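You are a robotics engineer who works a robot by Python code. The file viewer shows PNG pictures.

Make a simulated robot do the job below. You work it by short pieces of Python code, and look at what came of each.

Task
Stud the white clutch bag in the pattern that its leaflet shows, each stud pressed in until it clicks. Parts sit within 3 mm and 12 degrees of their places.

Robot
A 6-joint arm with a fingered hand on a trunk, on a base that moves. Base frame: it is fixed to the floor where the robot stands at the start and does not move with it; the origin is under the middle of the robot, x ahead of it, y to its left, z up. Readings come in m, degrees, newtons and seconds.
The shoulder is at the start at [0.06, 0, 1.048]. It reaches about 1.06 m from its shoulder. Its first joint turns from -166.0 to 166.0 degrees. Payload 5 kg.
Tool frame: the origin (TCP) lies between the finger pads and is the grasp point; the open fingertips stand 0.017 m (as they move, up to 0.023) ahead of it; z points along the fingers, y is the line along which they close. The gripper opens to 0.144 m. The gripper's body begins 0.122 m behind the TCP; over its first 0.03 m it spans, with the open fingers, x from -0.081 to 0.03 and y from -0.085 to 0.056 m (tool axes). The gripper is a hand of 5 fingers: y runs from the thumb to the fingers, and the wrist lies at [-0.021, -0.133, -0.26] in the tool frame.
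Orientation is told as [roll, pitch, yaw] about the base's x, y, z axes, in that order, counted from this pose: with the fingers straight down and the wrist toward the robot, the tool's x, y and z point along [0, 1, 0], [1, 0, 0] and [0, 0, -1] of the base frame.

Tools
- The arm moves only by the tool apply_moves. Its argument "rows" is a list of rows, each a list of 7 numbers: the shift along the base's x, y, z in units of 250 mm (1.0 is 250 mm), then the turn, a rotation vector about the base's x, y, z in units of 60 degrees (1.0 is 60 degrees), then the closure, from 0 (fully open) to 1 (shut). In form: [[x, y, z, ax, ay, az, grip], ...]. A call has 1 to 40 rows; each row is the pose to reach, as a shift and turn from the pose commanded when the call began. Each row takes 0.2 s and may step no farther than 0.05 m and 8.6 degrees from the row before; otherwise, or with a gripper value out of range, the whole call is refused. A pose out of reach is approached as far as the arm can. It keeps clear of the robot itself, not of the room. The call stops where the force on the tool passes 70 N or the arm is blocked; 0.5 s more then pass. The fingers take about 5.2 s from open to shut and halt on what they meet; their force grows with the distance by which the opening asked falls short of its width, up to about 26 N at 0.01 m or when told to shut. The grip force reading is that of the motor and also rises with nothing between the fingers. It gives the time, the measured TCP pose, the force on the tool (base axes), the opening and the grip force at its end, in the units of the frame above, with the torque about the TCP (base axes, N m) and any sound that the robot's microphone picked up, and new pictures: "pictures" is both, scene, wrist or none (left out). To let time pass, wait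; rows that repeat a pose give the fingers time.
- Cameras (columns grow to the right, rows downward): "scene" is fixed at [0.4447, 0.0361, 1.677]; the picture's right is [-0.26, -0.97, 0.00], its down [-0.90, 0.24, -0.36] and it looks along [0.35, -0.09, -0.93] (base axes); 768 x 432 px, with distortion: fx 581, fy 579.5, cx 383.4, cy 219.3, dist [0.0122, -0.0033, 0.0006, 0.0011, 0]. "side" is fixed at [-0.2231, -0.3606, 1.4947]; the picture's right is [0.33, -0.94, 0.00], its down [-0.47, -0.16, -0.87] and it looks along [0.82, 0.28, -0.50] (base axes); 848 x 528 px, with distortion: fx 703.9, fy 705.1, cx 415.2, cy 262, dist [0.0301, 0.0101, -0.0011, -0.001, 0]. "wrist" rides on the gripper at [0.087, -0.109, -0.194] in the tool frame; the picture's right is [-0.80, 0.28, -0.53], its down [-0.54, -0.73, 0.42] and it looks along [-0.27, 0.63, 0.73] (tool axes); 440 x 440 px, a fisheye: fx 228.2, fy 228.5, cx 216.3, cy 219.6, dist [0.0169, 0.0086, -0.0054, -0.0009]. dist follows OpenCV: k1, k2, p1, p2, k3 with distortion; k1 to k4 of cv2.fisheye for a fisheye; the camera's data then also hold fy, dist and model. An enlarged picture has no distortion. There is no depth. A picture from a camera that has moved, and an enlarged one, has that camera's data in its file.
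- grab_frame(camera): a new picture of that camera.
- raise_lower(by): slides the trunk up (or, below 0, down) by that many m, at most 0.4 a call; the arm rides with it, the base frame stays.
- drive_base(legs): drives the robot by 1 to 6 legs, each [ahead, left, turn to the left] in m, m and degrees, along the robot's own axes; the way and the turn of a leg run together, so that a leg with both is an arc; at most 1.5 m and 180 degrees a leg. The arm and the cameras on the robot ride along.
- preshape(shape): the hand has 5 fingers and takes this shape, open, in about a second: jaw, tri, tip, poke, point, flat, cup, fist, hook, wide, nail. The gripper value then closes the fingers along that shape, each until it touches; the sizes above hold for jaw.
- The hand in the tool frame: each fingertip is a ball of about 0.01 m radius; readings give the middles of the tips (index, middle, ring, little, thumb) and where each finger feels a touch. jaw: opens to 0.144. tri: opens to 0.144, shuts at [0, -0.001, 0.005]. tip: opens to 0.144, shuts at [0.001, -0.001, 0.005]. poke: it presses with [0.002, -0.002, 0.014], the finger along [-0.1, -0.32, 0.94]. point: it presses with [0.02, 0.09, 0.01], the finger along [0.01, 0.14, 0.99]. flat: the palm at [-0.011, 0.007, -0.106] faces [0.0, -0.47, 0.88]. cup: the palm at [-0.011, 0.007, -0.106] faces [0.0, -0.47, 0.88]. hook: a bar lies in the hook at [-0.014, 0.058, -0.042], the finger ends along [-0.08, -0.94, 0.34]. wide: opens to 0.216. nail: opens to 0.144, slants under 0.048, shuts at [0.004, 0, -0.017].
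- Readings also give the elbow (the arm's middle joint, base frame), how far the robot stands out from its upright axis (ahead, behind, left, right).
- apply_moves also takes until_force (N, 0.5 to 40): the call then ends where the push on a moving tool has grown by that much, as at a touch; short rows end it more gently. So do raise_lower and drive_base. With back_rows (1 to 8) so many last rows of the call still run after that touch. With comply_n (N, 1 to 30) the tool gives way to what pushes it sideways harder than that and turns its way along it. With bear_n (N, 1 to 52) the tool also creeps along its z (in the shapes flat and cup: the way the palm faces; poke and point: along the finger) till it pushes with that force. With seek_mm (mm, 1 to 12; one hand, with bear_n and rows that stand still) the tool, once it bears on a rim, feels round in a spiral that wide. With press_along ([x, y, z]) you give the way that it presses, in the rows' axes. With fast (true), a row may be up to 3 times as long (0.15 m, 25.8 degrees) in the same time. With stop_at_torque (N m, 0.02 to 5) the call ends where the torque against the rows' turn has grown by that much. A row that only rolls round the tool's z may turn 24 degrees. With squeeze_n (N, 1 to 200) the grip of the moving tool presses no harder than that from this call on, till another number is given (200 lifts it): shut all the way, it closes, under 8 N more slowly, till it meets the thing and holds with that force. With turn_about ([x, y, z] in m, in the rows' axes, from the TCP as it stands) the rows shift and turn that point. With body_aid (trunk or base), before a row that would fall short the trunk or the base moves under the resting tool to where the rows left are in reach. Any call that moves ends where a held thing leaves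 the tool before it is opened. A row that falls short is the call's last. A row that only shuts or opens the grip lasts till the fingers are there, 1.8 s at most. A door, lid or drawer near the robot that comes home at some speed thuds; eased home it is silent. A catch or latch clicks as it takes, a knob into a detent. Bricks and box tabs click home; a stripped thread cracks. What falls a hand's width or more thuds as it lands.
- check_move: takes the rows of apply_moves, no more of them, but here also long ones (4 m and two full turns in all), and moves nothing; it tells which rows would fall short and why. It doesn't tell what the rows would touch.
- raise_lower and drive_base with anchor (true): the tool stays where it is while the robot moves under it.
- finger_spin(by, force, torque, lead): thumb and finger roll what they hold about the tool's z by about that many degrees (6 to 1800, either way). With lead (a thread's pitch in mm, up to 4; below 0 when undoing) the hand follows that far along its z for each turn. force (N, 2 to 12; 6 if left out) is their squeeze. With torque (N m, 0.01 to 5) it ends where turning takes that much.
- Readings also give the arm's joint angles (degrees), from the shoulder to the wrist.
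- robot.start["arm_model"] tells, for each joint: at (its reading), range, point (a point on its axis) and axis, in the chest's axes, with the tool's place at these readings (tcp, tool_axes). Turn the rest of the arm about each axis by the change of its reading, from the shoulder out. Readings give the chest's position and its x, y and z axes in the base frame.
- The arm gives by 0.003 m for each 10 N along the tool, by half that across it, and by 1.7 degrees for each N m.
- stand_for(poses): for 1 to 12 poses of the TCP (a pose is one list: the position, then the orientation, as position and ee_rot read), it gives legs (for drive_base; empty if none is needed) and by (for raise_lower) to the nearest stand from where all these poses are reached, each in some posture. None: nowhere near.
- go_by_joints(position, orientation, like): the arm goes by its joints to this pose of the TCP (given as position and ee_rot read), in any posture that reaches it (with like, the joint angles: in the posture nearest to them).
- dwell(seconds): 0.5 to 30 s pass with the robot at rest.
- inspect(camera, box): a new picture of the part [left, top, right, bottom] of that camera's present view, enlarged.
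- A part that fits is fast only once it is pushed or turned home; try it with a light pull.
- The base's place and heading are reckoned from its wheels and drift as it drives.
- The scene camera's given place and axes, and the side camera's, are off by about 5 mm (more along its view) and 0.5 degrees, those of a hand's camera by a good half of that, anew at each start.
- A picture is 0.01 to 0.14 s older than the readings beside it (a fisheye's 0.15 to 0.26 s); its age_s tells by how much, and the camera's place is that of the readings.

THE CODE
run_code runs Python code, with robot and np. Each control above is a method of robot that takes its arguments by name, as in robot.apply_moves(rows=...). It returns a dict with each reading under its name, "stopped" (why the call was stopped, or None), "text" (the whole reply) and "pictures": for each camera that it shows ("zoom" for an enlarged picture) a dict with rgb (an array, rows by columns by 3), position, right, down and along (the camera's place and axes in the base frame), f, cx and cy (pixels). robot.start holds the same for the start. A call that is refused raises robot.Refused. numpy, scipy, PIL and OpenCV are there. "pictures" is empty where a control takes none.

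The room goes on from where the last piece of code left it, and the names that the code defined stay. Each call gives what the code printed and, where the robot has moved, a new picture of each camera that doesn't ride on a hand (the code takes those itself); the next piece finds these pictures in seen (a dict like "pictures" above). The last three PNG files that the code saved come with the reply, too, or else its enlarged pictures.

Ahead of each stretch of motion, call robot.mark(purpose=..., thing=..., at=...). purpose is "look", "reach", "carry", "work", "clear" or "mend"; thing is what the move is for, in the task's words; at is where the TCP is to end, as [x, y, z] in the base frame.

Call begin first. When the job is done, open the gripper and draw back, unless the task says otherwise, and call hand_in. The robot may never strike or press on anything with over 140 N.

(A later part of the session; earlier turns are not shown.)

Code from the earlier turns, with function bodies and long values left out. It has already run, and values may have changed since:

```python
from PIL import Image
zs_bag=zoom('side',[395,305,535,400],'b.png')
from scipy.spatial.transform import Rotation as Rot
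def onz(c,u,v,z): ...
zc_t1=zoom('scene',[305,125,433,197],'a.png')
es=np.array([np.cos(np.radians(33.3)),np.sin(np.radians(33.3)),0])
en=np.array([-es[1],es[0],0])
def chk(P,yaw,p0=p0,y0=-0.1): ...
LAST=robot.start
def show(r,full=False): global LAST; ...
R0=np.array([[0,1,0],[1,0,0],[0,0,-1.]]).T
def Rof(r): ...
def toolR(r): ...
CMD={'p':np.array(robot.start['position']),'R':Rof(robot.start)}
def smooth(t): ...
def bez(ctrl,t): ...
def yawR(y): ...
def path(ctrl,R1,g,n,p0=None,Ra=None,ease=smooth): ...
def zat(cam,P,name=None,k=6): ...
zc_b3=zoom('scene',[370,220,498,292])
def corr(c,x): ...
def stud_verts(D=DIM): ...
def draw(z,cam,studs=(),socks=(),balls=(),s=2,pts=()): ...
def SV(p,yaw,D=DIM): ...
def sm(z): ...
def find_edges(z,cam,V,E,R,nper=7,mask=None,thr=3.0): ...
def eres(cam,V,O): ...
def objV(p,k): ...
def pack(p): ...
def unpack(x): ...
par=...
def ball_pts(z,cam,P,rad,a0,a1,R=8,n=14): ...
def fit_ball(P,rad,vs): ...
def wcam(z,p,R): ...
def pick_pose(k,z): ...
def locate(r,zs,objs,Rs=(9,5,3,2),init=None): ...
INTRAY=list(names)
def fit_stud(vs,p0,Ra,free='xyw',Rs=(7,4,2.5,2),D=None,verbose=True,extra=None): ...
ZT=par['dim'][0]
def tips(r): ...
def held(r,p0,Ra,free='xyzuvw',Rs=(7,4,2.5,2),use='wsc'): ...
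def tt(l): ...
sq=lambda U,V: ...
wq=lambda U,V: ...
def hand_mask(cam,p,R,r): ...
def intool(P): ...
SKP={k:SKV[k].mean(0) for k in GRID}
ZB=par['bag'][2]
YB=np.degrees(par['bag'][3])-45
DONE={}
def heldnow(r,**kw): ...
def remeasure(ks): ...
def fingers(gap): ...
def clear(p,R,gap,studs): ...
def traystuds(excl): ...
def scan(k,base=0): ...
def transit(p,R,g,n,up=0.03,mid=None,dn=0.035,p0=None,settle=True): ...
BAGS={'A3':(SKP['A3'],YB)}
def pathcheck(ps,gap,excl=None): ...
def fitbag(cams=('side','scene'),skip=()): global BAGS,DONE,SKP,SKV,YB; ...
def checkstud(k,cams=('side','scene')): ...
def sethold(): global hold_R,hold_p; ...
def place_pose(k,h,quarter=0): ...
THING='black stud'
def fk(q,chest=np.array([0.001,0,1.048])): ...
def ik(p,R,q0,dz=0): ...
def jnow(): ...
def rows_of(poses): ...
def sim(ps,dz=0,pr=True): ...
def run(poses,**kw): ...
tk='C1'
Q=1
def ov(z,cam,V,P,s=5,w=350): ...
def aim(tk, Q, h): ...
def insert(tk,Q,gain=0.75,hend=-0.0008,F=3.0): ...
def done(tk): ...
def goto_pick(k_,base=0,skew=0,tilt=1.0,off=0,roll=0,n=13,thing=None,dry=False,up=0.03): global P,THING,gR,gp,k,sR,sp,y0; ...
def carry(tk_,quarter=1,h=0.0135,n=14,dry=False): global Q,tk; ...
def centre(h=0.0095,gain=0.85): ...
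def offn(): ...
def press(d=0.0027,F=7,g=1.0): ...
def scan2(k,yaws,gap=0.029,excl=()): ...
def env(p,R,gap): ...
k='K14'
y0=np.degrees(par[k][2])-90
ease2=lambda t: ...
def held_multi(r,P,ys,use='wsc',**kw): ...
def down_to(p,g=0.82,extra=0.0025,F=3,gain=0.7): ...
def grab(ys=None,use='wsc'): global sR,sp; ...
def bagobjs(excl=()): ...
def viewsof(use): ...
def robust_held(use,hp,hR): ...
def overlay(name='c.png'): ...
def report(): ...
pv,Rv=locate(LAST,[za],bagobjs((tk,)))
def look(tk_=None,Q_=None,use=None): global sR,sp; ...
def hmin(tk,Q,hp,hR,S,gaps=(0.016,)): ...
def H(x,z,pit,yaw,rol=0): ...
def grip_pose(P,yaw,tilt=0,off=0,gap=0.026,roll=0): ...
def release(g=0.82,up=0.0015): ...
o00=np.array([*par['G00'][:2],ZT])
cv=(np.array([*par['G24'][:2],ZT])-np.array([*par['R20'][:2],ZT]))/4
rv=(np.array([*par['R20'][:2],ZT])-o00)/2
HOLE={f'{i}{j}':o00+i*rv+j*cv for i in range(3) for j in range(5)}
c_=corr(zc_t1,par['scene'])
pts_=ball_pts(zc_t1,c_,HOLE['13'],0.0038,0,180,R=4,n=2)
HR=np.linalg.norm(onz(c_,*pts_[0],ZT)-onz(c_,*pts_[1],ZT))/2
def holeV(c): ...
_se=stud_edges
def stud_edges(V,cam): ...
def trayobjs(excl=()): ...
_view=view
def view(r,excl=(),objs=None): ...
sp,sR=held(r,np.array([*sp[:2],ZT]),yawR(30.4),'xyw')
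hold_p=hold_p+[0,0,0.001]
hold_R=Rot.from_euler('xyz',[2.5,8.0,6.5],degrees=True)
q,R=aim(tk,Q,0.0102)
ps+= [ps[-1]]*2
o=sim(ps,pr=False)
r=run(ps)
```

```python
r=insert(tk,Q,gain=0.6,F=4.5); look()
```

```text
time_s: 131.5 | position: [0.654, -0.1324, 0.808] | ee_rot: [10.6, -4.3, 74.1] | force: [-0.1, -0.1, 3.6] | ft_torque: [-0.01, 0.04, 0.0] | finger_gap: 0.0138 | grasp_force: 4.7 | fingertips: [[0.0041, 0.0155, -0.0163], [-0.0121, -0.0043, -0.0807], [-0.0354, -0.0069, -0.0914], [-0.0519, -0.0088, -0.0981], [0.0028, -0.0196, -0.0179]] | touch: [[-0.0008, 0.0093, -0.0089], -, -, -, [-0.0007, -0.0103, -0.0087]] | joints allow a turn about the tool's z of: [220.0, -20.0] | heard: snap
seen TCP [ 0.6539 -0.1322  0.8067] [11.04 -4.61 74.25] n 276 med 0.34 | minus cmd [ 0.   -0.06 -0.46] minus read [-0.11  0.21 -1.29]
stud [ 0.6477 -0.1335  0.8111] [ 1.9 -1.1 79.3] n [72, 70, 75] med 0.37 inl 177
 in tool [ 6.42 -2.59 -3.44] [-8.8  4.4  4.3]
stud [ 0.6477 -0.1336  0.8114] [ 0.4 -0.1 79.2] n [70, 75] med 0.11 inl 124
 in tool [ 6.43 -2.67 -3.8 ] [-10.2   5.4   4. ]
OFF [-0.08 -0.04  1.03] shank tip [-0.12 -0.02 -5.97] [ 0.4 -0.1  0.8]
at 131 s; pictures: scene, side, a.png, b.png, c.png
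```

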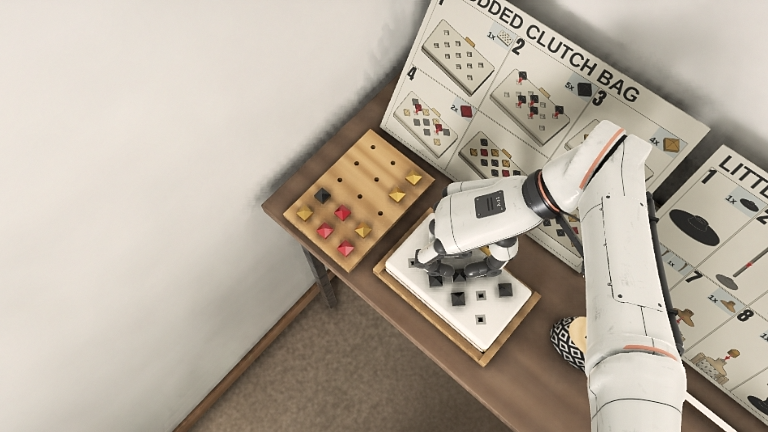

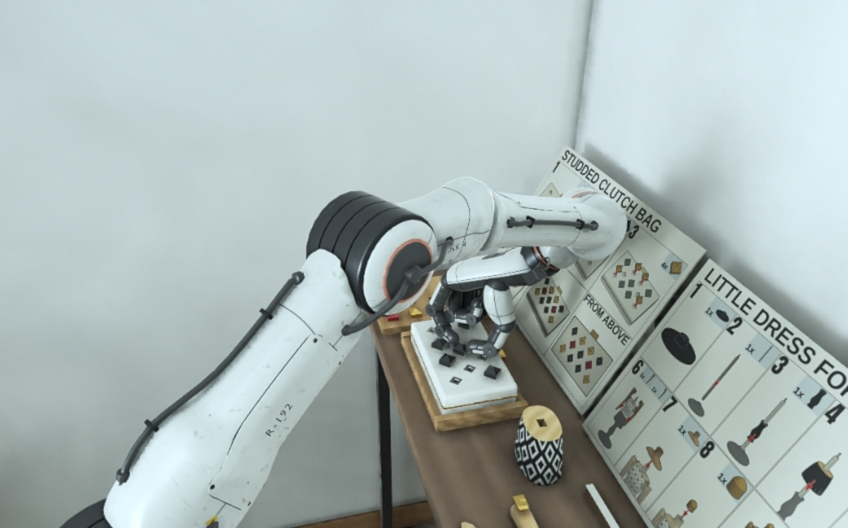

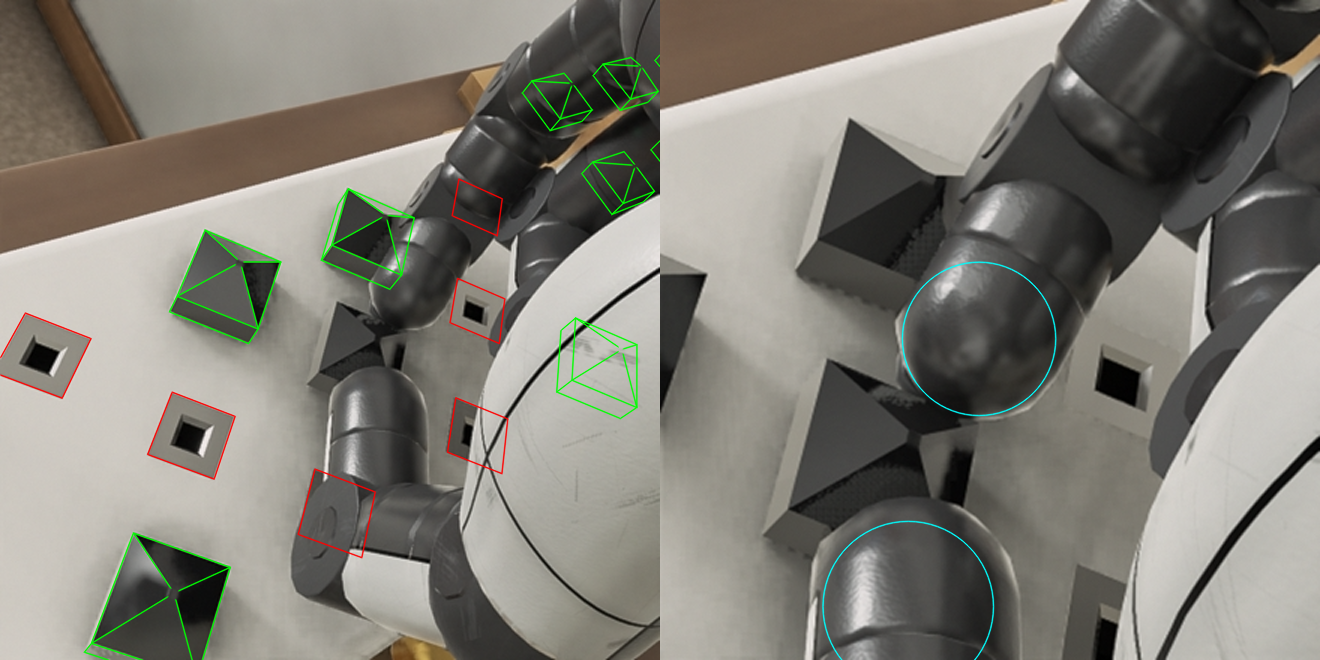

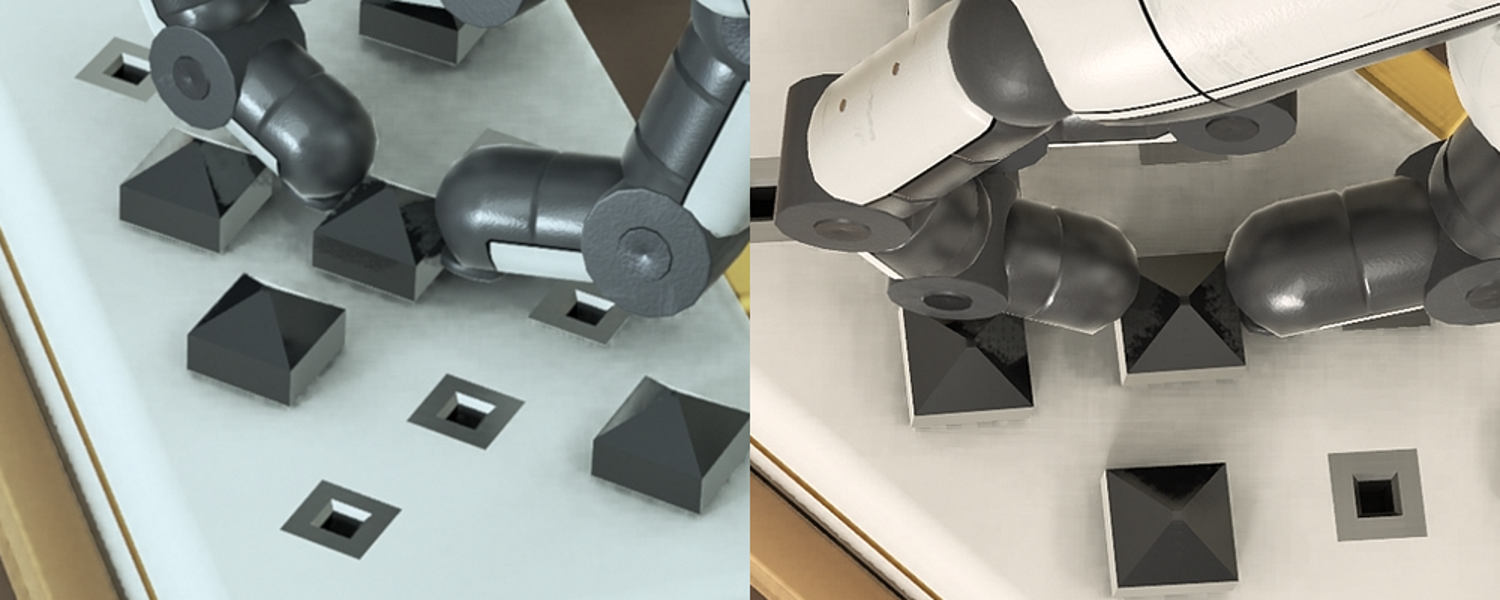

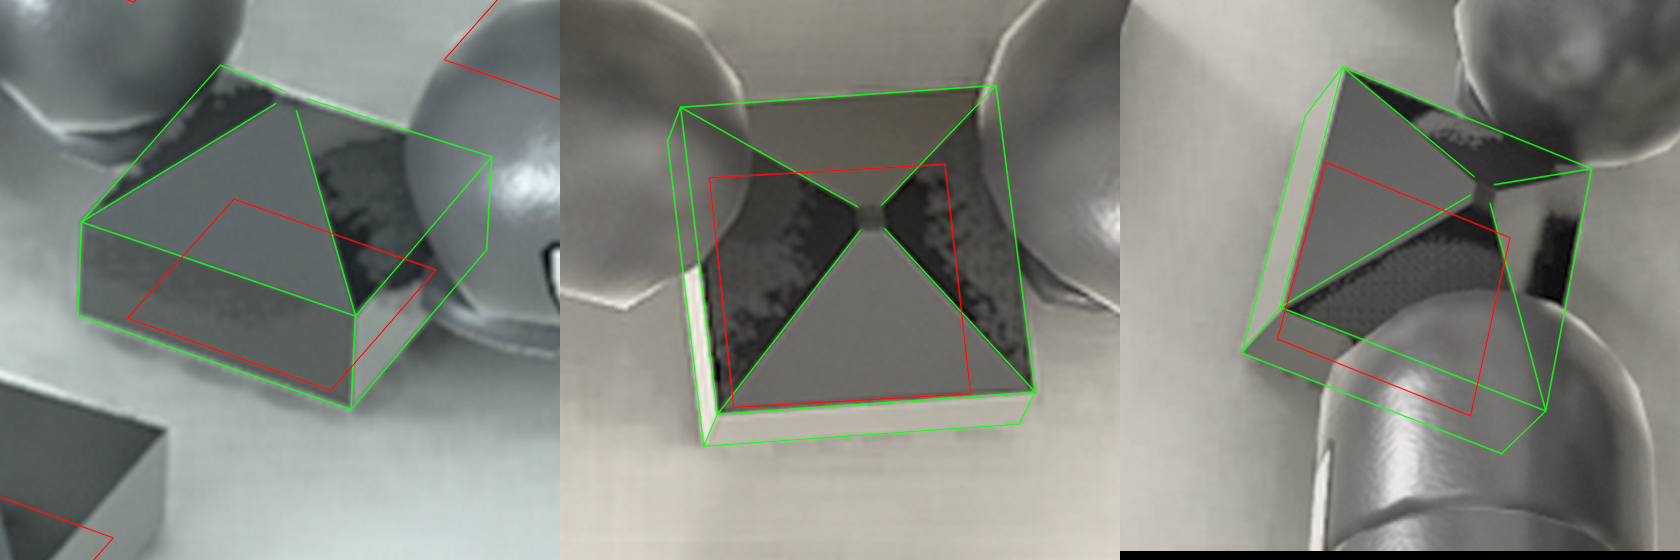

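```python
done('B1')
def scan3(k_,cases,excl=()):
    P=np.array([*par[k_][:2],ZT]); S={a:b for a,b in traystuds(k_).items() if a not in excl}
    for y,tl,off,ro in cases:
        p,R=grip_pose(P,y,tl,off/1000,roll=ro); q,e=ik(p,R,np.array([10,50,70,30 if y>-10 else -30,45,-y-20.]))
        print(k_,(y,tl,off,ro),round(1000*min(min(clear(p,R,g,S).values()) for g in (0.027,0.017)),1),env(p,R,0.027),q.round(),round(e,4))
scan3('G24',[(33,1,0,0),(33,1,0,-3),(30,1,0,-3),(36,1,0,-3),(36,1,1,-2)])
scan3('G23',[(33,1,0,0),(33,-2,0,0),(45,0,0,0),(20,0,0,0),(-56.6,1,0,0),(-50,1,0,0)],('G24',))
scan3('G21',[(21,4,-2,0),(17,3,-2,0),(14,2,-2,0),(12,1,-2,0),(-40,0,-2,0),(-36,0,-2,0)],('G24','G23'))
scan3('G00',[(50,0,-2,0),(54,0,-2,0),(56,0,-3,0),(-45,5,2,0),(-38,4,2,0),(-35,3,2,0),(-68,4,-2,-8)],('G24','G23','G21'))
# bag outline
cS=corr(zs_bag,par['side']); cC=corr(zc_b3,par['scene'])
for uv in [(300,72),(200,85),(400,58)]:
    for z in (ZB,ZB-0.004): L=onz(cS,*uv,z)-SKP['B1']; print(round(L@es,4),end=' ')
zz=zat('scene',SKP['C0']+0.02*es,'a.png'); cZ=corr(zz,par['scene'])
box=lambda a,b,z:np.array([SKP['B1']*[1,1,0]+sa*a*es+sb*b*en+[0,0,z] for sa,sb in ((1,1),(1,-1),(-1,-1),(-1,1))])
Image.fromarray(draw(zz,cZ,socks=[box(0.101,0.061,ZB-0.006),box(0.114,0.074,0.7825)])).save('a.png')
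```

```text
G24 (33, 1, 0, 0) 22.5 {'leaf': 1, 'bag': 26, 'frame': 14, 'wall': 110, 'camleaf': 189} [ 17.  55.  55.  22.  59. -86.] 0.0
G24 (33, 1, 0, -3) 22.3 {'leaf': 6, 'bag': 25, 'frame': 13, 'wall': 110, 'camleaf': 195} [ 17.  52.  59.  23.  55. -86.] 0.0
G24 (30, 1, 0, -3) 21.4 {'leaf': 6, 'bag': 23, 'frame': 11, 'wall': 110, 'camleaf': 199} [ 16.  51.  61.  23.  52. -82.] 0.0
G24 (36, 1, 0, -3) 22.7 {'leaf': 6, 'bag': 28, 'frame': 15, 'wall': 110, 'camleaf': 190} [ 17.  54.  56.  22.  58. -90.] 0.0
G24 (36, 1, 1, -2) 21.7 {'leaf': 5, 'bag': 27, 'frame': 15, 'wall': 110, 'camleaf': 189} [ 17.  54.  55.  22.  59. -89.] 0.0
G23 (33, 1, 0, 0) 63.9 {'leaf': 38, 'bag': -2, 'frame': -1, 'wall': 110, 'camleaf': 225} [ 15.  48.  66.  26.  53. -86.] 0.0
G23 (33, -2, 0, 0) 64.0 {'leaf': 38, 'bag': -1, 'frame': 2, 'wall': 108, 'camleaf': 228} [ 14.  49.  63.  20.  56. -82.] 0.0
G23 (45, 0, 0, 0) 58.1 {'leaf': 39, 'bag': 3, 'frame': 1, 'wall': 110, 'camleaf': 206} [ 16.  54.  56.  21.  67. -97.] 0.0
G23 (20, 0, 0, 0) 59.3 {'leaf': 39, 'bag': -2, 'frame': 0, 'wall': 111, 'camleaf': 245} [ 13.  44.  73.  24.  42. -67.] 0.0
G23 (-56.6, 1, 0, 0) 10.9 {'leaf': 38, 'bag': 14, 'frame': 28, 'wall': 72, 'camleaf': 243} [ -1.  45.  72. -59.  58.  67.] 0.0
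G23 (-50, 1, 0, 0) 11.7 {'leaf': 38, 'bag': 16, 'frame': 29, 'wall': 85, 'camleaf': 251} [ -0.  43.  75. -57.  51.  64.] 0.0
G21 (21, 4, -2, 0) -1.2 {'leaf': 111, 'bag': -5, 'frame': -3, 'wall': 114, 'camleaf': 313} [  9.  34.  91.  41.  30. -77.] 0.0
G21 (17, 3, -2, 0) -1.2 {'leaf': 112, 'bag': -4, 'frame': -2, 'wall': 114, 'camleaf': 319} [  8.  33.  92.  36.  27. -67.] 0.0
G21 (14, 2, -2, 0) -0.8 {'leaf': 113, 'bag': -3, 'frame': -1, 'wall': 115, 'camleaf': 323} [  7.  33.  92.  31.  25. -58.] 0.0
G21 (12, 1, -2, 0) -0.5 {'leaf': 113, 'bag': -2, 'frame': -1, 'wall': 115, 'camleaf': 325} [  7.  33.  92.  26.  25. -51.] 0.0
G21 (-40, 0, -2, 0) -3.8 {'leaf': 110, 'bag': 16, 'frame': 23, 'wall': 108, 'camleaf': 331} [ -5.  34.  90. -56.  43.  66.] 0.0
G21 (-36, 0, -2, 0) -2.5 {'leaf': 111, 'bag': 16, 'frame': 20, 'wall': 117, 'camleaf': 334} [ -4.  33.  91. -54.  39.  63.] 0.0
G00 (50, 0, -2, 0) -2.1 {'leaf': 146, 'bag': 95, 'frame': 83, 'wall': 19, 'camleaf': 301} [  4.  52.  59.  22.  60. -90.] 0.0
G00 (54, 0, -2, 0) -0.5 {'leaf': 147, 'bag': 97, 'frame': 85, 'wall': 19, 'camleaf': 294} [  4.  54.  56.  21.  65. -94.] 0.0
G00 (56, 0, -3, 0) 1.2 {'leaf': 148, 'bag': 98, 'frame': 86, 'wall': 20, 'camleaf': 289} [  4.  55.  53.  20.  67. -96.] 0.0
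G00 (-45, 5, 2, 0) -3.1 {'leaf': 147, 'bag': 84, 'frame': 83, 'wall': 4, 'camleaf': 370} [-14.  45.  72. -65.  58.  73.] 0.0
G00 (-38, 4, 2, 0) -2.3 {'leaf': 148, 'bag': 87, 'frame': 86, 'wall': 21, 'camleaf': 374} [-13.  43.  76. -61.  51.  69.] 0.0
G00 (-35, 3, 2, 0) -2.3 {'leaf': 148, 'bag': 88, 'frame': 87, 'wall': 27, 'camleaf': 374} [-12.  43.  76. -58.  48.  65.] 0.0
G00 (-68, 4, -2, -8) -3.4 {'leaf': 148, 'bag': 94, 'frame': 93, 'wall': -64, 'camleaf': 326} [-17.  65.  37. -73. 101.  58.] 0.0
0.0965 0.102 0.0972 0.1027 0.0963 0.1018
at 131 s; pictures: a.png
```

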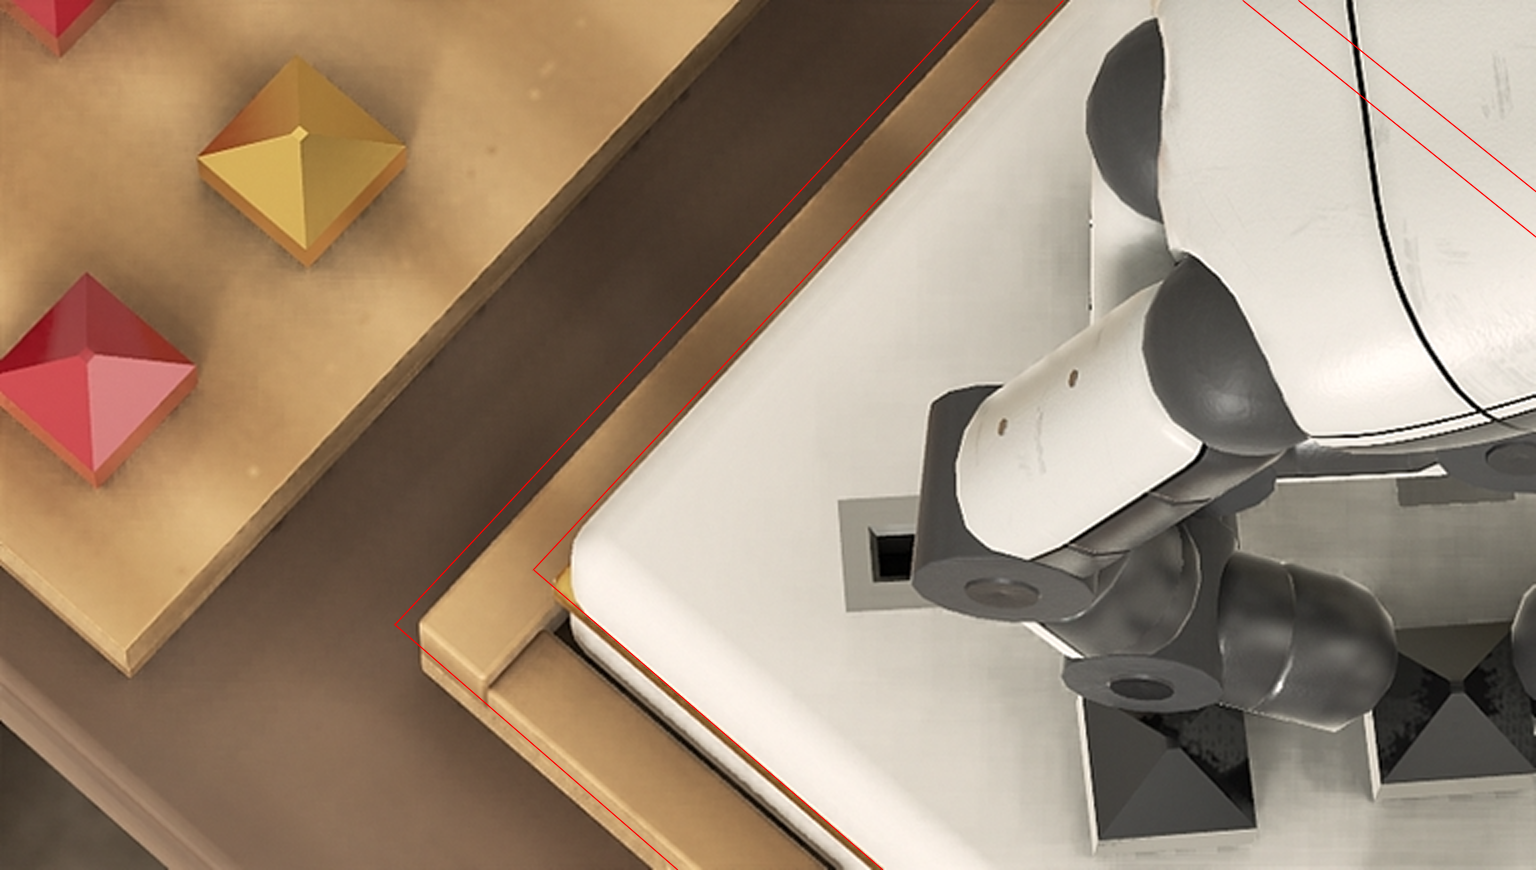

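```python
release(up=0.004)
r=goto_pick('G24',skew=0,tilt=0.5,off=0,roll=-2.0,n=11,thing='gold stud')
```

```text
time_s: 132.7 | position: [0.6527, -0.1334, 0.8104] | ee_rot: [10.7, -4.3, 74.2] | force: [-0.2, -1.7, 0.8] | ft_torque: [0.06, -0.05, 0.01] | finger_gap: 0.0262 | grasp_force: 0.1 | fingertips: [[0.0041, 0.0231, -0.0173], [-0.0119, -0.0057, -0.0697], [-0.0356, -0.0086, -0.0833], [-0.0512, -0.0128, -0.0915], [0.0034, -0.0241, -0.0176]] | touch: [[0.0069, 0.0288, -0.0072], -, -, -, -] | joints allow a turn about the tool's z of: [220.0, -20.0]
grip clearance {}
clear [3, 9, 20, 31, 41, 45, 43, 36, 26, 14, 7, 5, 5] step 0.044
[  17.   44.   52.    3.   58. -139.    0.  188.] [ 26.  53.  64.  21. 109. -85.   0. 232.]
time_s: 135.6 | position: [0.8408, -0.1211, 0.7719] | ee_rot: [-2.1, -0.5, 33.5] | force: [0.1, -0.2, -0.3] | ft_torque: [0.03, 0.0, -0.03] | finger_gap: 0.027 | grasp_force: 0.1 | fingertips: [[0.003, 0.0235, -0.0161], [-0.0122, -0.0042, -0.0671], [-0.036, -0.0102, -0.079], [-0.0506, -0.0115, -0.0878], [0.0034, -0.0241, -0.0176]] | joints allow a turn about the tool's z of: [30.0, -20.0]
seen TCP [ 0.8415 -0.1211  0.7703] [-1.93 -0.65 33.43] n 161 med 0.12 | minus cmd [-0.94  0.4  -2.39] minus read [ 0.7   0.03 -1.63]
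stud [ 0.84   -0.1189  0.7745] [ 0.   0.  33.3] n [85, 44, 92] med 0.17 inl 216
 in tool [ 2.5  -0.04 -4.3 ] [ 1.9  0.7 -0.1]
want-seen [ 1.4 -0.1 -2.6]
at 136 s; pictures: scene, side, a.png, b.png
```

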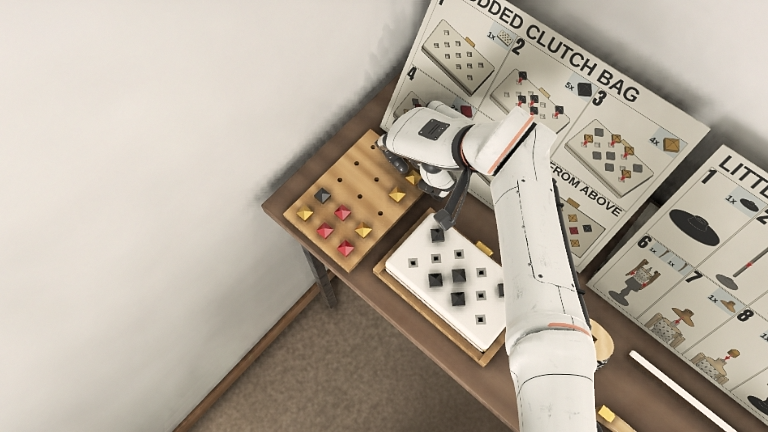

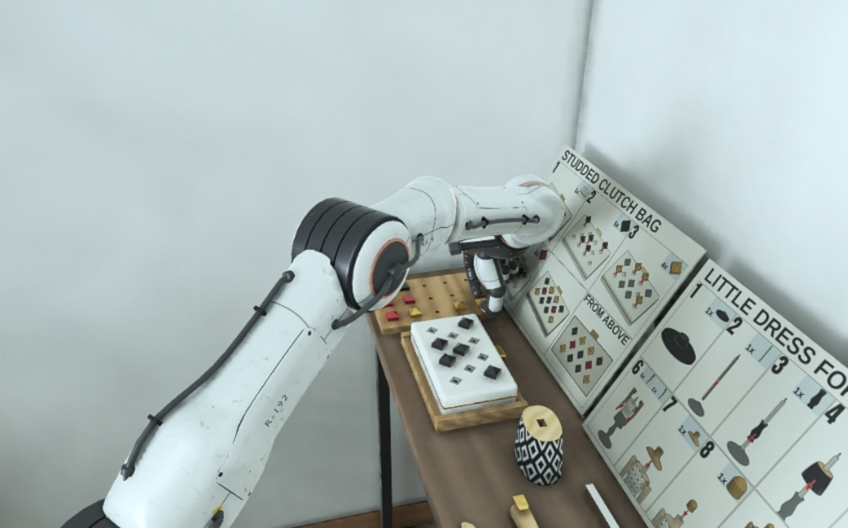

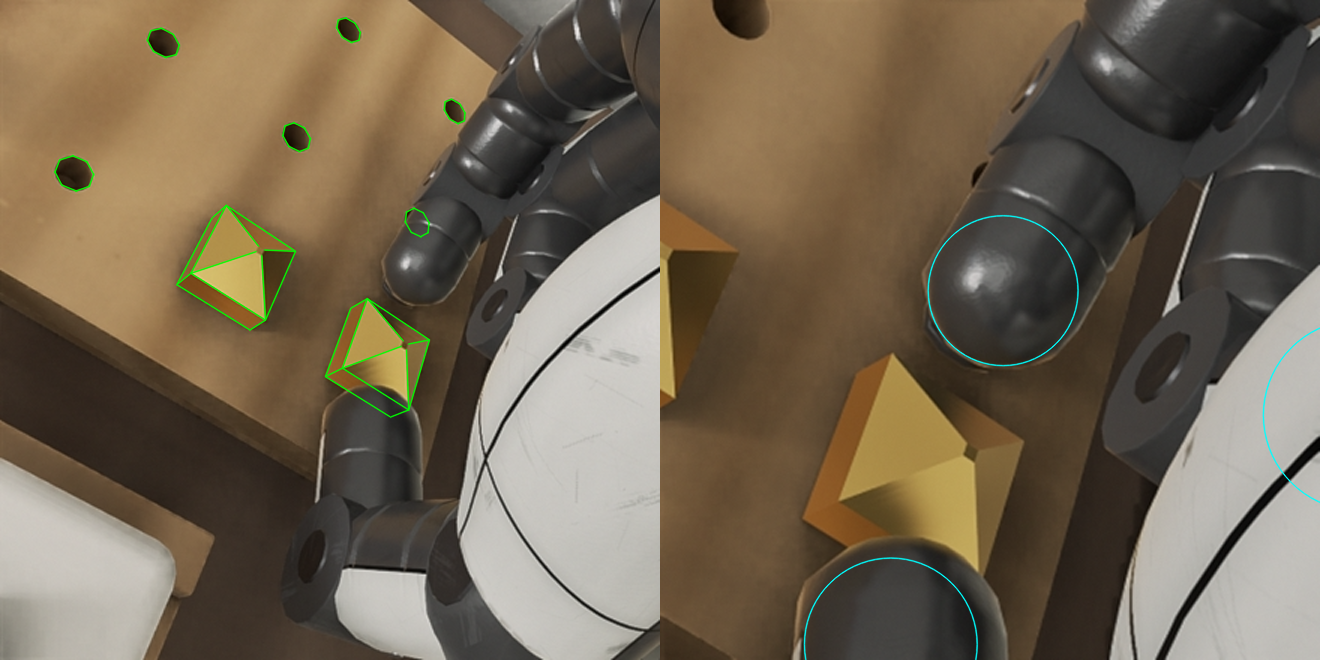

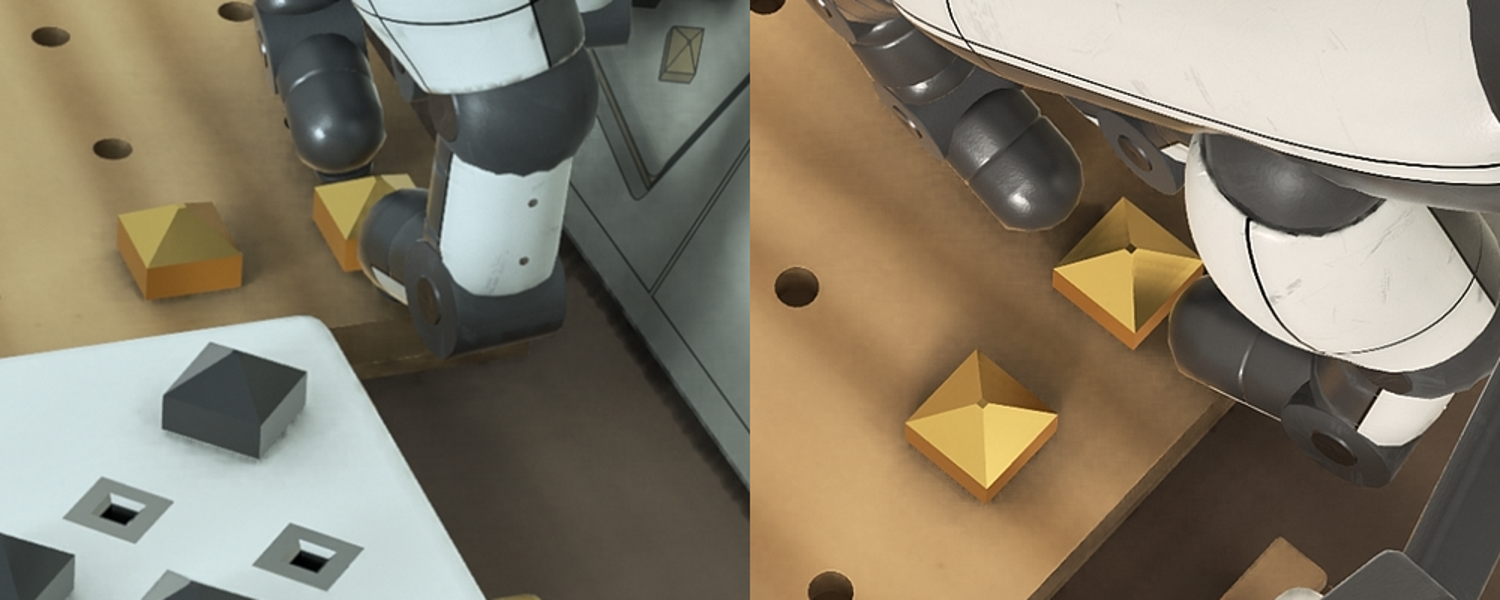

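```python
def down_to(p,g=0.82,extra=0.0035,F=3,gain=0.7):
    d=(p-pv); q=CMD['p']+[gain*d[0],gain*d[1],0]; H=-d[2]
    dzs=[x for x in (H-0.015,H-0.010,H-0.0055,H-0.0028,H-0.001) if x>0.001]+list(np.arange(H+0.0002,H+extra+1e-4,0.001))
    return run([(q-[0,0,dz],CMD['R'],g) for dz in dzs],until_force=F)
r=grab(); print('stud off hole',((sp-HOLE[k[1:]])*1000).round(1))
fitbag(); checkstud('B1'); checkstud('A0',('side',))
```

```text
time_s: 137.3 | position: [0.8442, -0.1217, 0.769] | ee_rot: [-2.1, -0.6, 33.5] | force: [-0.6, -0.9, 1.5] | ft_torque: [0.04, 0.02, 0.02] | finger_gap: 0.027 | grasp_force: 0.1 | fingertips: [[0.0035, 0.0238, -0.016], [-0.0122, -0.0042, -0.0671], [-0.036, -0.0102, -0.079], [-0.0506, -0.0115, -0.0878], [0.0034, -0.0241, -0.0176]] | touch: [[0.0092, 0.0168, -0.0057], -, -, -, -] | joints allow a turn about the tool's z of: [30.0, -20.0] | stopped in row 5: the force on the tool changed by as much as was asked; the commanded pose now lies on the row's line, as far along as the tool got
time_s: 139.2 | position: [0.844, -0.1213, 0.7685] | ee_rot: [-2.1, -0.6, 33.5] | force: [0.1, 0.3, 2.5] | ft_torque: [0.01, -0.01, 0.02] | finger_gap: 0.0152 | grasp_force: 5.0 | fingertips: [[0.0041, 0.016, -0.0158], [-0.0116, -0.0036, -0.0806], [-0.0349, -0.0078, -0.089], [-0.0523, -0.009, -0.0978], [0.0024, -0.0193, -0.0182]] | touch: [[0.0044, 0.0099, -0.012], -, -, -, [0.0032, -0.0113, -0.014]] | joints allow a turn about the tool's z of: [30.0, -20.0]
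seen TCP [ 0.8438 -0.121   0.767 ] [-1.83 -0.79 33.38] n 111 med 0.14 | minus cmd [-0.18  0.32 -1.46] minus read [-0.18  0.32 -1.46]
stud [ 0.8405 -0.1185  0.7741] [ 0.1 -0.4 34.7] n [67, 37, 66] med 0.17 inl 156
 in tool [ 3.67 -1.37 -7.17] [1.9 0.4 1.3]
stud off hole [ 0.5  0.4 -0.4]
bag moved [0.02 0.05] -0.01 n 547 med 0.13
B1 off mm [-0.   -0.02  0.52] [-0.   0.1  0.8] 167
A0 off mm [0.  0.  0.5] [0.  0.  1.9] 75
at 139 s; pictures: scene, side, a.png, b.png
```

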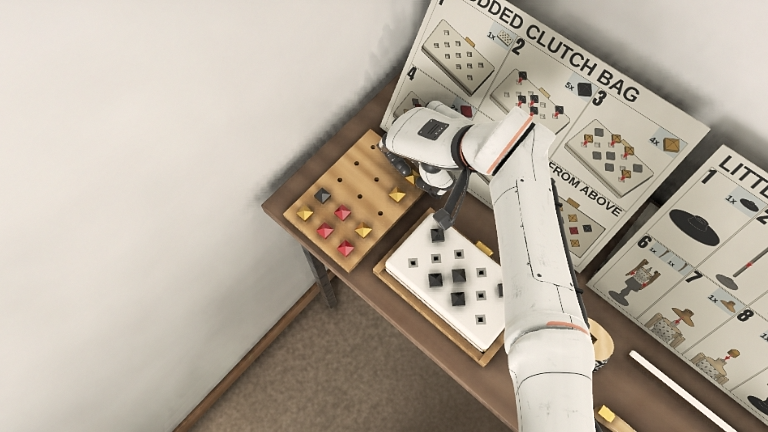

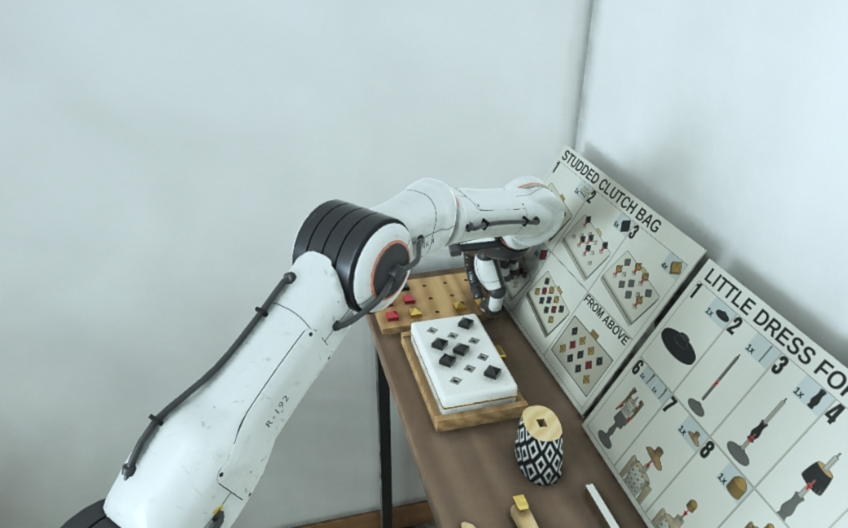

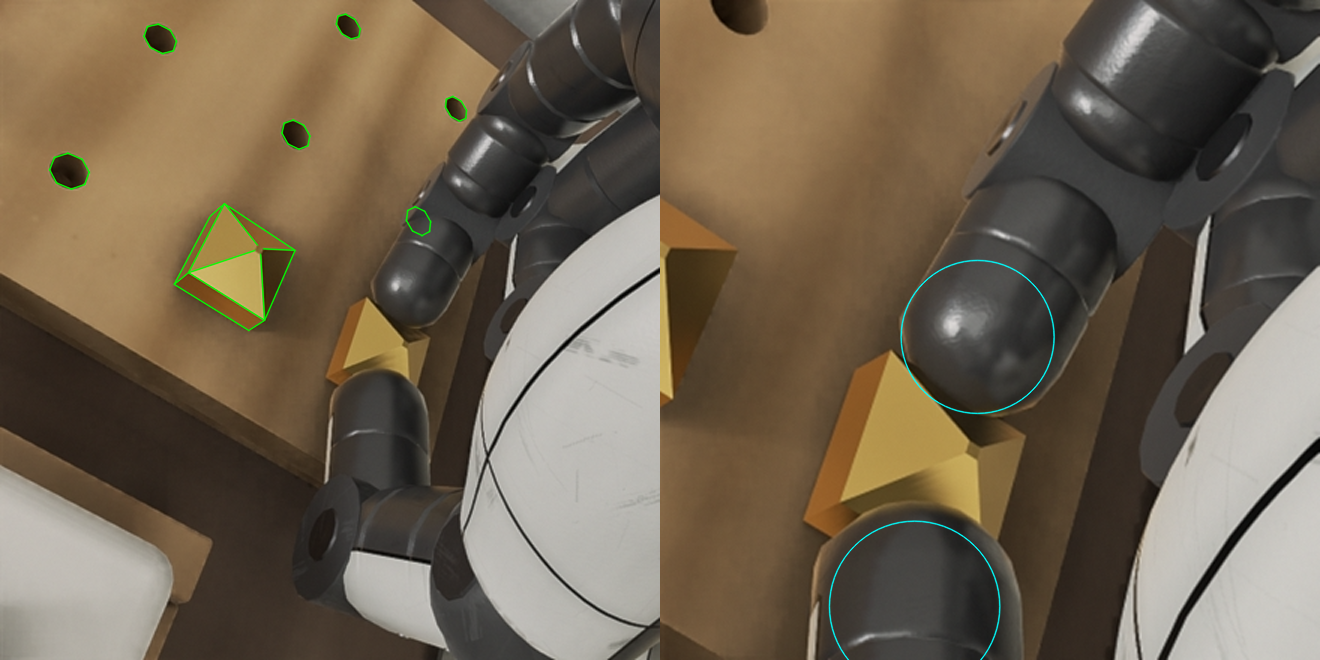

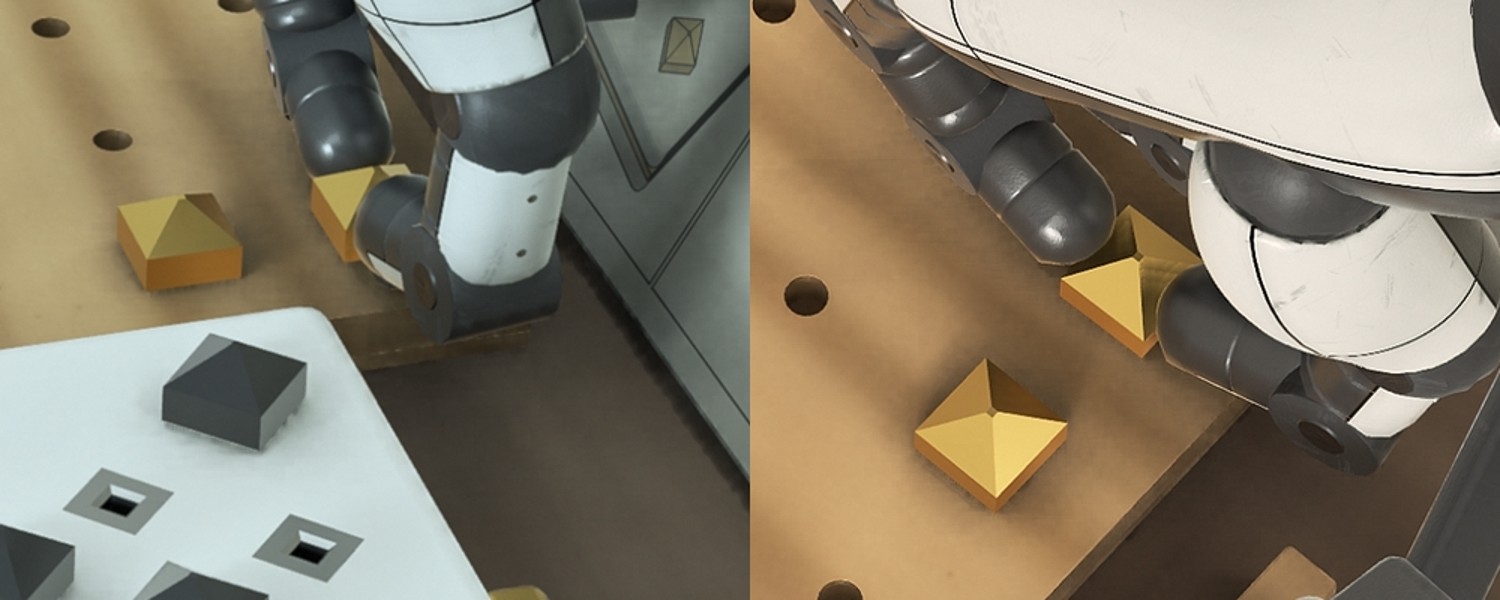

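```python
print(INTRAY, list(DONE), k, THING)
print({a:np.round(b,4) for a,b in SKP.items()})
print(HOLE)
print(CMD, pv, sp, hold_p)
a=robot.grab_frame(camera='side')['pictures']['side']; Image.fromarray(a['rgb']).save('a.png')
a=robot.grab_frame(camera='scene')['pictures']['scene']; Image.fromarray(a['rgb']).save('b.png')
a=robot.grab_frame(camera='wrist')['pictures']['wrist']; Image.fromarray(a['rgb']).save('c.png')
```

```text
['G24', 'G00', 'K01', 'G23', 'R11', 'R10', 'R20', 'G21'] ['A3', 'C1', 'C2', 'A0', 'B1'] G24 gold stud
{'A0': array([ 0.719 , -0.1214,  0.8104]), 'A1': array([ 0.6822, -0.1456,  0.8104]), 'A2': array([ 0.6454, -0.1699,  0.8104]), 'A3': array([ 0.6086, -0.1942,  0.8104]), 'B0': array([ 0.6846, -0.1092,  0.8104]), 'B1': array([ 0.6478, -0.1335,  0.8104]), 'B2': array([ 0.611 , -0.1578,  0.8104]), 'C0': array([ 0.687 , -0.0728,  0.8104]), 'C1': array([ 0.6502, -0.0971,  0.8104]), 'C2': array([ 0.6134, -0.1214,  0.8104]), 'C3': array([ 0.5766, -0.1457,  0.8104])}
{'00': array([0.82403304, 0.07236409, 0.77448737]), '01': array([0.84724067, 0.03724773, 0.77448737]), '02': array([0.87044831, 0.00213137, 0.77448737]), '03': array([ 0.89365594, -0.03298499,  0.77448737]), '04': array([ 0.91686357, -0.06810136,  0.77448737]), '10': array([0.78559543, 0.04695618, 0.77448737]), '11': array([0.80880307, 0.01183982, 0.77448737]), '12': array([ 0.8320107 , -0.02327654,  0.77448737]), '13': array([ 0.85521833, -0.05839291,  0.77448737]), '14': array([ 0.87842596, -0.09350927,  0.77448737]), '20': array([0.74715782, 0.02154827, 0.77448737]), '21': array([ 0.77036546, -0.01356809,  0.77448737]), '22': array([ 0.79357309, -0.04868445,  0.77448737]), '23': array([ 0.81678072, -0.08380082,  0.77448737]), '24': array([ 0.83998836, -0.11891718,  0.77448737])}
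{'p': array([ 0.844 , -0.1213,  0.7685]), 'R': Rotation.from_matrix(array([[ 0.83475862, -0.54997825, -0.02649493],
                            [ 0.55054691,  0.83444955,  0.02433214],
                            [ 0.00872654, -0.03489817,  0.99935277]]))} [ 0.8438208  -0.12098141  0.76704454] [ 0.84045587 -0.11853723  0.77406979] [ 0.00366585 -0.00136879 -0.00716512]
at 139 s; pictures: a.png, b.png, c.png
```

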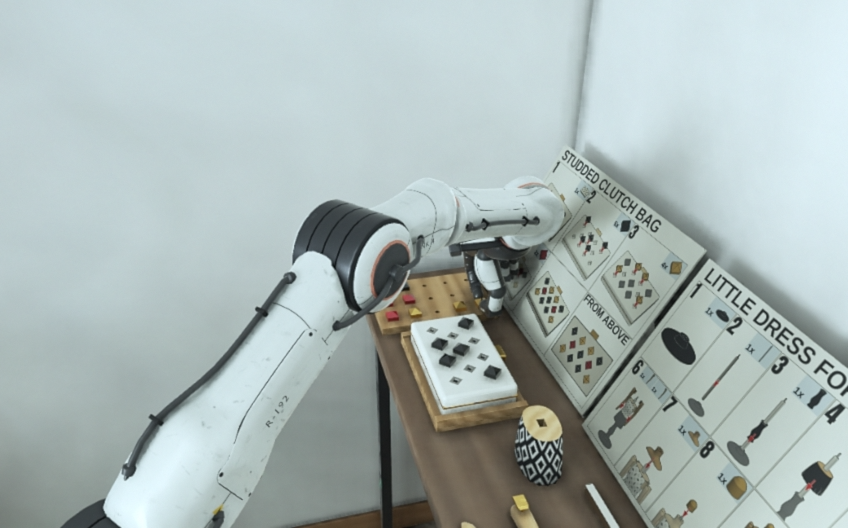

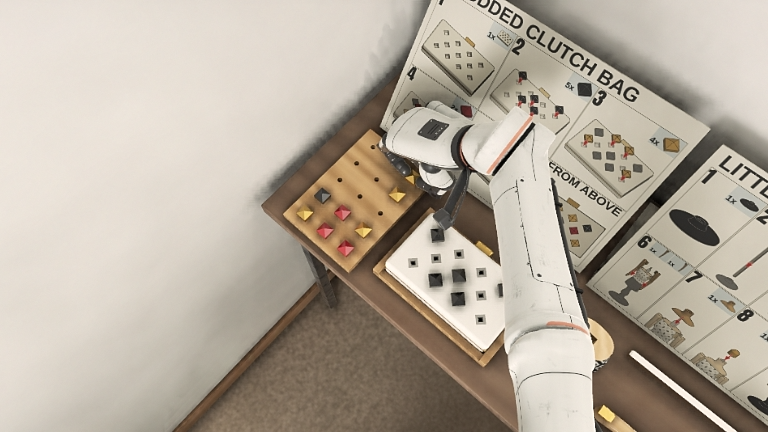

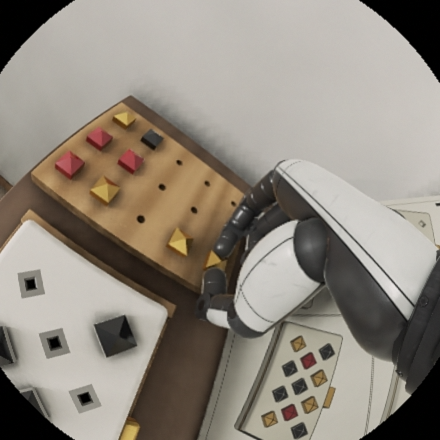

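```python
def carry(tk_,quarter=1,h=0.0135,n=10,dry=False,gap=0.017):
    global tk,Q
    tk,Q=tk_,quarter
    if k in INTRAY: INTRAY.remove(k)
    p,R=place_pose(tk,h,Q)
    b=0.5*(pv-CMD['p'])+0.5*(np.array(LAST['position'])-CMD['p']+[-0.0005,0.0004,-0.0004])+[0,0,-0.001]
    d=np.r_[np.clip(0.6*(HOLE[k[1:]]-sp)[:2],-0.001,0.001),0]
    lift=[(CMD['p']+d*f+[0,0,z],CMD['R'],1.0) for f,z in ((0.7,0.0025),(1,0.006),(1,0.011))]
    a=lift[-1][0]
    while True:
        m=(a+p-b)/2; m[2]=0.885
        e=lambda t: 0.12*t*(1-t)**2*3+smooth(t)
        ps=path([a+[0,0,0.035],a+[0,0,0.07],m,p-b+[0,0,0.04],p-b+[0,0,0.014],p-b],R,1.0,n,p0=a,ease=e)
        Ra=CMD['R']; dv=(R*Ra.inv()).as_rotvec()
        ps=[(x[0],Rot.from_rotvec(dv*smooth(np.clip(((i+1)/n-0.08)/0.78,0,1)))*Ra,1.0) for i,x in enumerate(ps)]
        ps=lift+ps+[ps[-1]]
        rs=max((a_[1]*b_[1].inv()).magnitude() for a_,b_ in zip(ps[1:],ps[:-1]))
        if np.linalg.norm(np.diff([x[0] for x in ps],axis=0),axis=1).max()<0.046 and rs<np.radians(8.3): break
        n+=1
    ps[-2]=(ps[-2][0]+[0,0,0.0003],R,1.0); ps[-1]=(ps[-1][0]+[0,0,0.0001],R,1.0); ps.append((p-b,R,1.0))
    c=pathcheck(ps,gap); o=sim(ps,pr=False); print(len(ps),o.min(0).round(),o.max(0).round())
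    sc_=[]
    for p_,R_,_ in ps:
        s_=p_+R_.as_matrix()@R0@hold_p
        near=[np.linalg.norm((s_-v[0])[:2]) for v in BAGS.values()]
        if min(near)<0.031: sc_.append(round((s_[2]-0.008-ZB-0.0152)*1000))
    print('shank over set studs',sc_)
    if dry: print(np.round([x[0] for x in ps],4)); return
    assert min(c[4:])>1 and min(sc_+[9])>2
    robot.mark(purpose='carry',thing=THING,at=[float(x) for x in p-[0,0,h]])
    r=run(ps); look(tk,Q)
    return r
carry('A1',1,dry=True)
```

```text
clear [23, 24, 25, 29, 32, 41, 45, 49, 41, 29, 26, 21, 16, 15, 15, 15] step 0.037
16 [  17.   41.   52.    9.   58. -142.    0.  211.] [ 25.  54.  67.  21.  96. -85.   0. 242.]
shank over set studs [29, 21]
[[ 0.8438 -0.1215  0.771 ]
 [ 0.8437 -0.1215  0.7745]
 [ 0.8437 -0.1215  0.7795]
 [ 0.8435 -0.1216  0.7901]
 [ 0.8408 -0.122   0.8068]
 [ 0.8299 -0.1236  0.8268]
 [ 0.8059 -0.1273  0.845 ]
 [ 0.7709 -0.1326  0.8557]
 [ 0.7342 -0.1382  0.8558]
 [ 0.7064 -0.1425  0.8473]
 [ 0.6919 -0.1447  0.8359]
 [ 0.6873 -0.1454  0.8263]
 [ 0.6867 -0.1455  0.8206]
 [ 0.6867 -0.1455  0.8191]
 [ 0.6867 -0.1455  0.8189]
 [ 0.6867 -0.1455  0.8188]]
at 139 s; pictures: none, as the robot has not moved
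```

```python
r=carry('A1',1)
```

```text
clear [23, 24, 25, 29, 32, 41, 45, 49, 41, 29, 26, 21, 16, 15, 15, 15] step 0.037
16 [  17.   41.   52.    9.   58. -142.    0.  211.] [ 25.  54.  67.  21.  96. -85.   0. 242.]
shank over set studs [29, 21]
time_s: 142.5 | position: [0.686, -0.1456, 0.8159] | ee_rot: [-1.7, -0.6, 77.0] | force: [-0.6, 0.2, -0.3] | ft_torque: [0.0, -0.01, 0.0] | finger_gap: 0.0141 | grasp_force: 5.1 | fingertips: [[0.0041, 0.016, -0.0158], [-0.0116, -0.0036, -0.0806], [-0.0353, -0.0068, -0.0916], [-0.0523, -0.009, -0.0978], [0.0024, -0.0193, -0.0182]] | touch: [[0.0043, 0.0097, -0.0128], -, -, -, [0.0025, -0.0118, -0.0139]] | joints allow a turn about the tool's z of: [80.0, -20.0]
seen TCP [ 0.6862 -0.1456  0.8158] [-1.98 -0.44 77.09] n 472 med 0.24 | minus cmd [-0.41 -0.11 -2.97] minus read [ 0.25 -0.   -0.06]
stud [ 0.682  -0.1462  0.8227] [ 0.2  0.6 78.7] n [69, 61, 67] med 0.23 inl 173
 in tool [ 3.73 -1.43 -7.  ] [2.2 1.  1.7]
stud [ 0.6821 -0.1461  0.8228] [ 0.3  0.5 78.6] n [60, 67] med 0.13 inl 113
 in tool [ 3.73 -1.39 -7.1 ] [2.3 0.8 1.6]
OFF [-0.14 -0.48 12.38] shank tip [-0.19 -0.52  5.38] [0.3 0.5 0.2]
at 143 s; pictures: scene, side, a.png, b.png, c.png
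```

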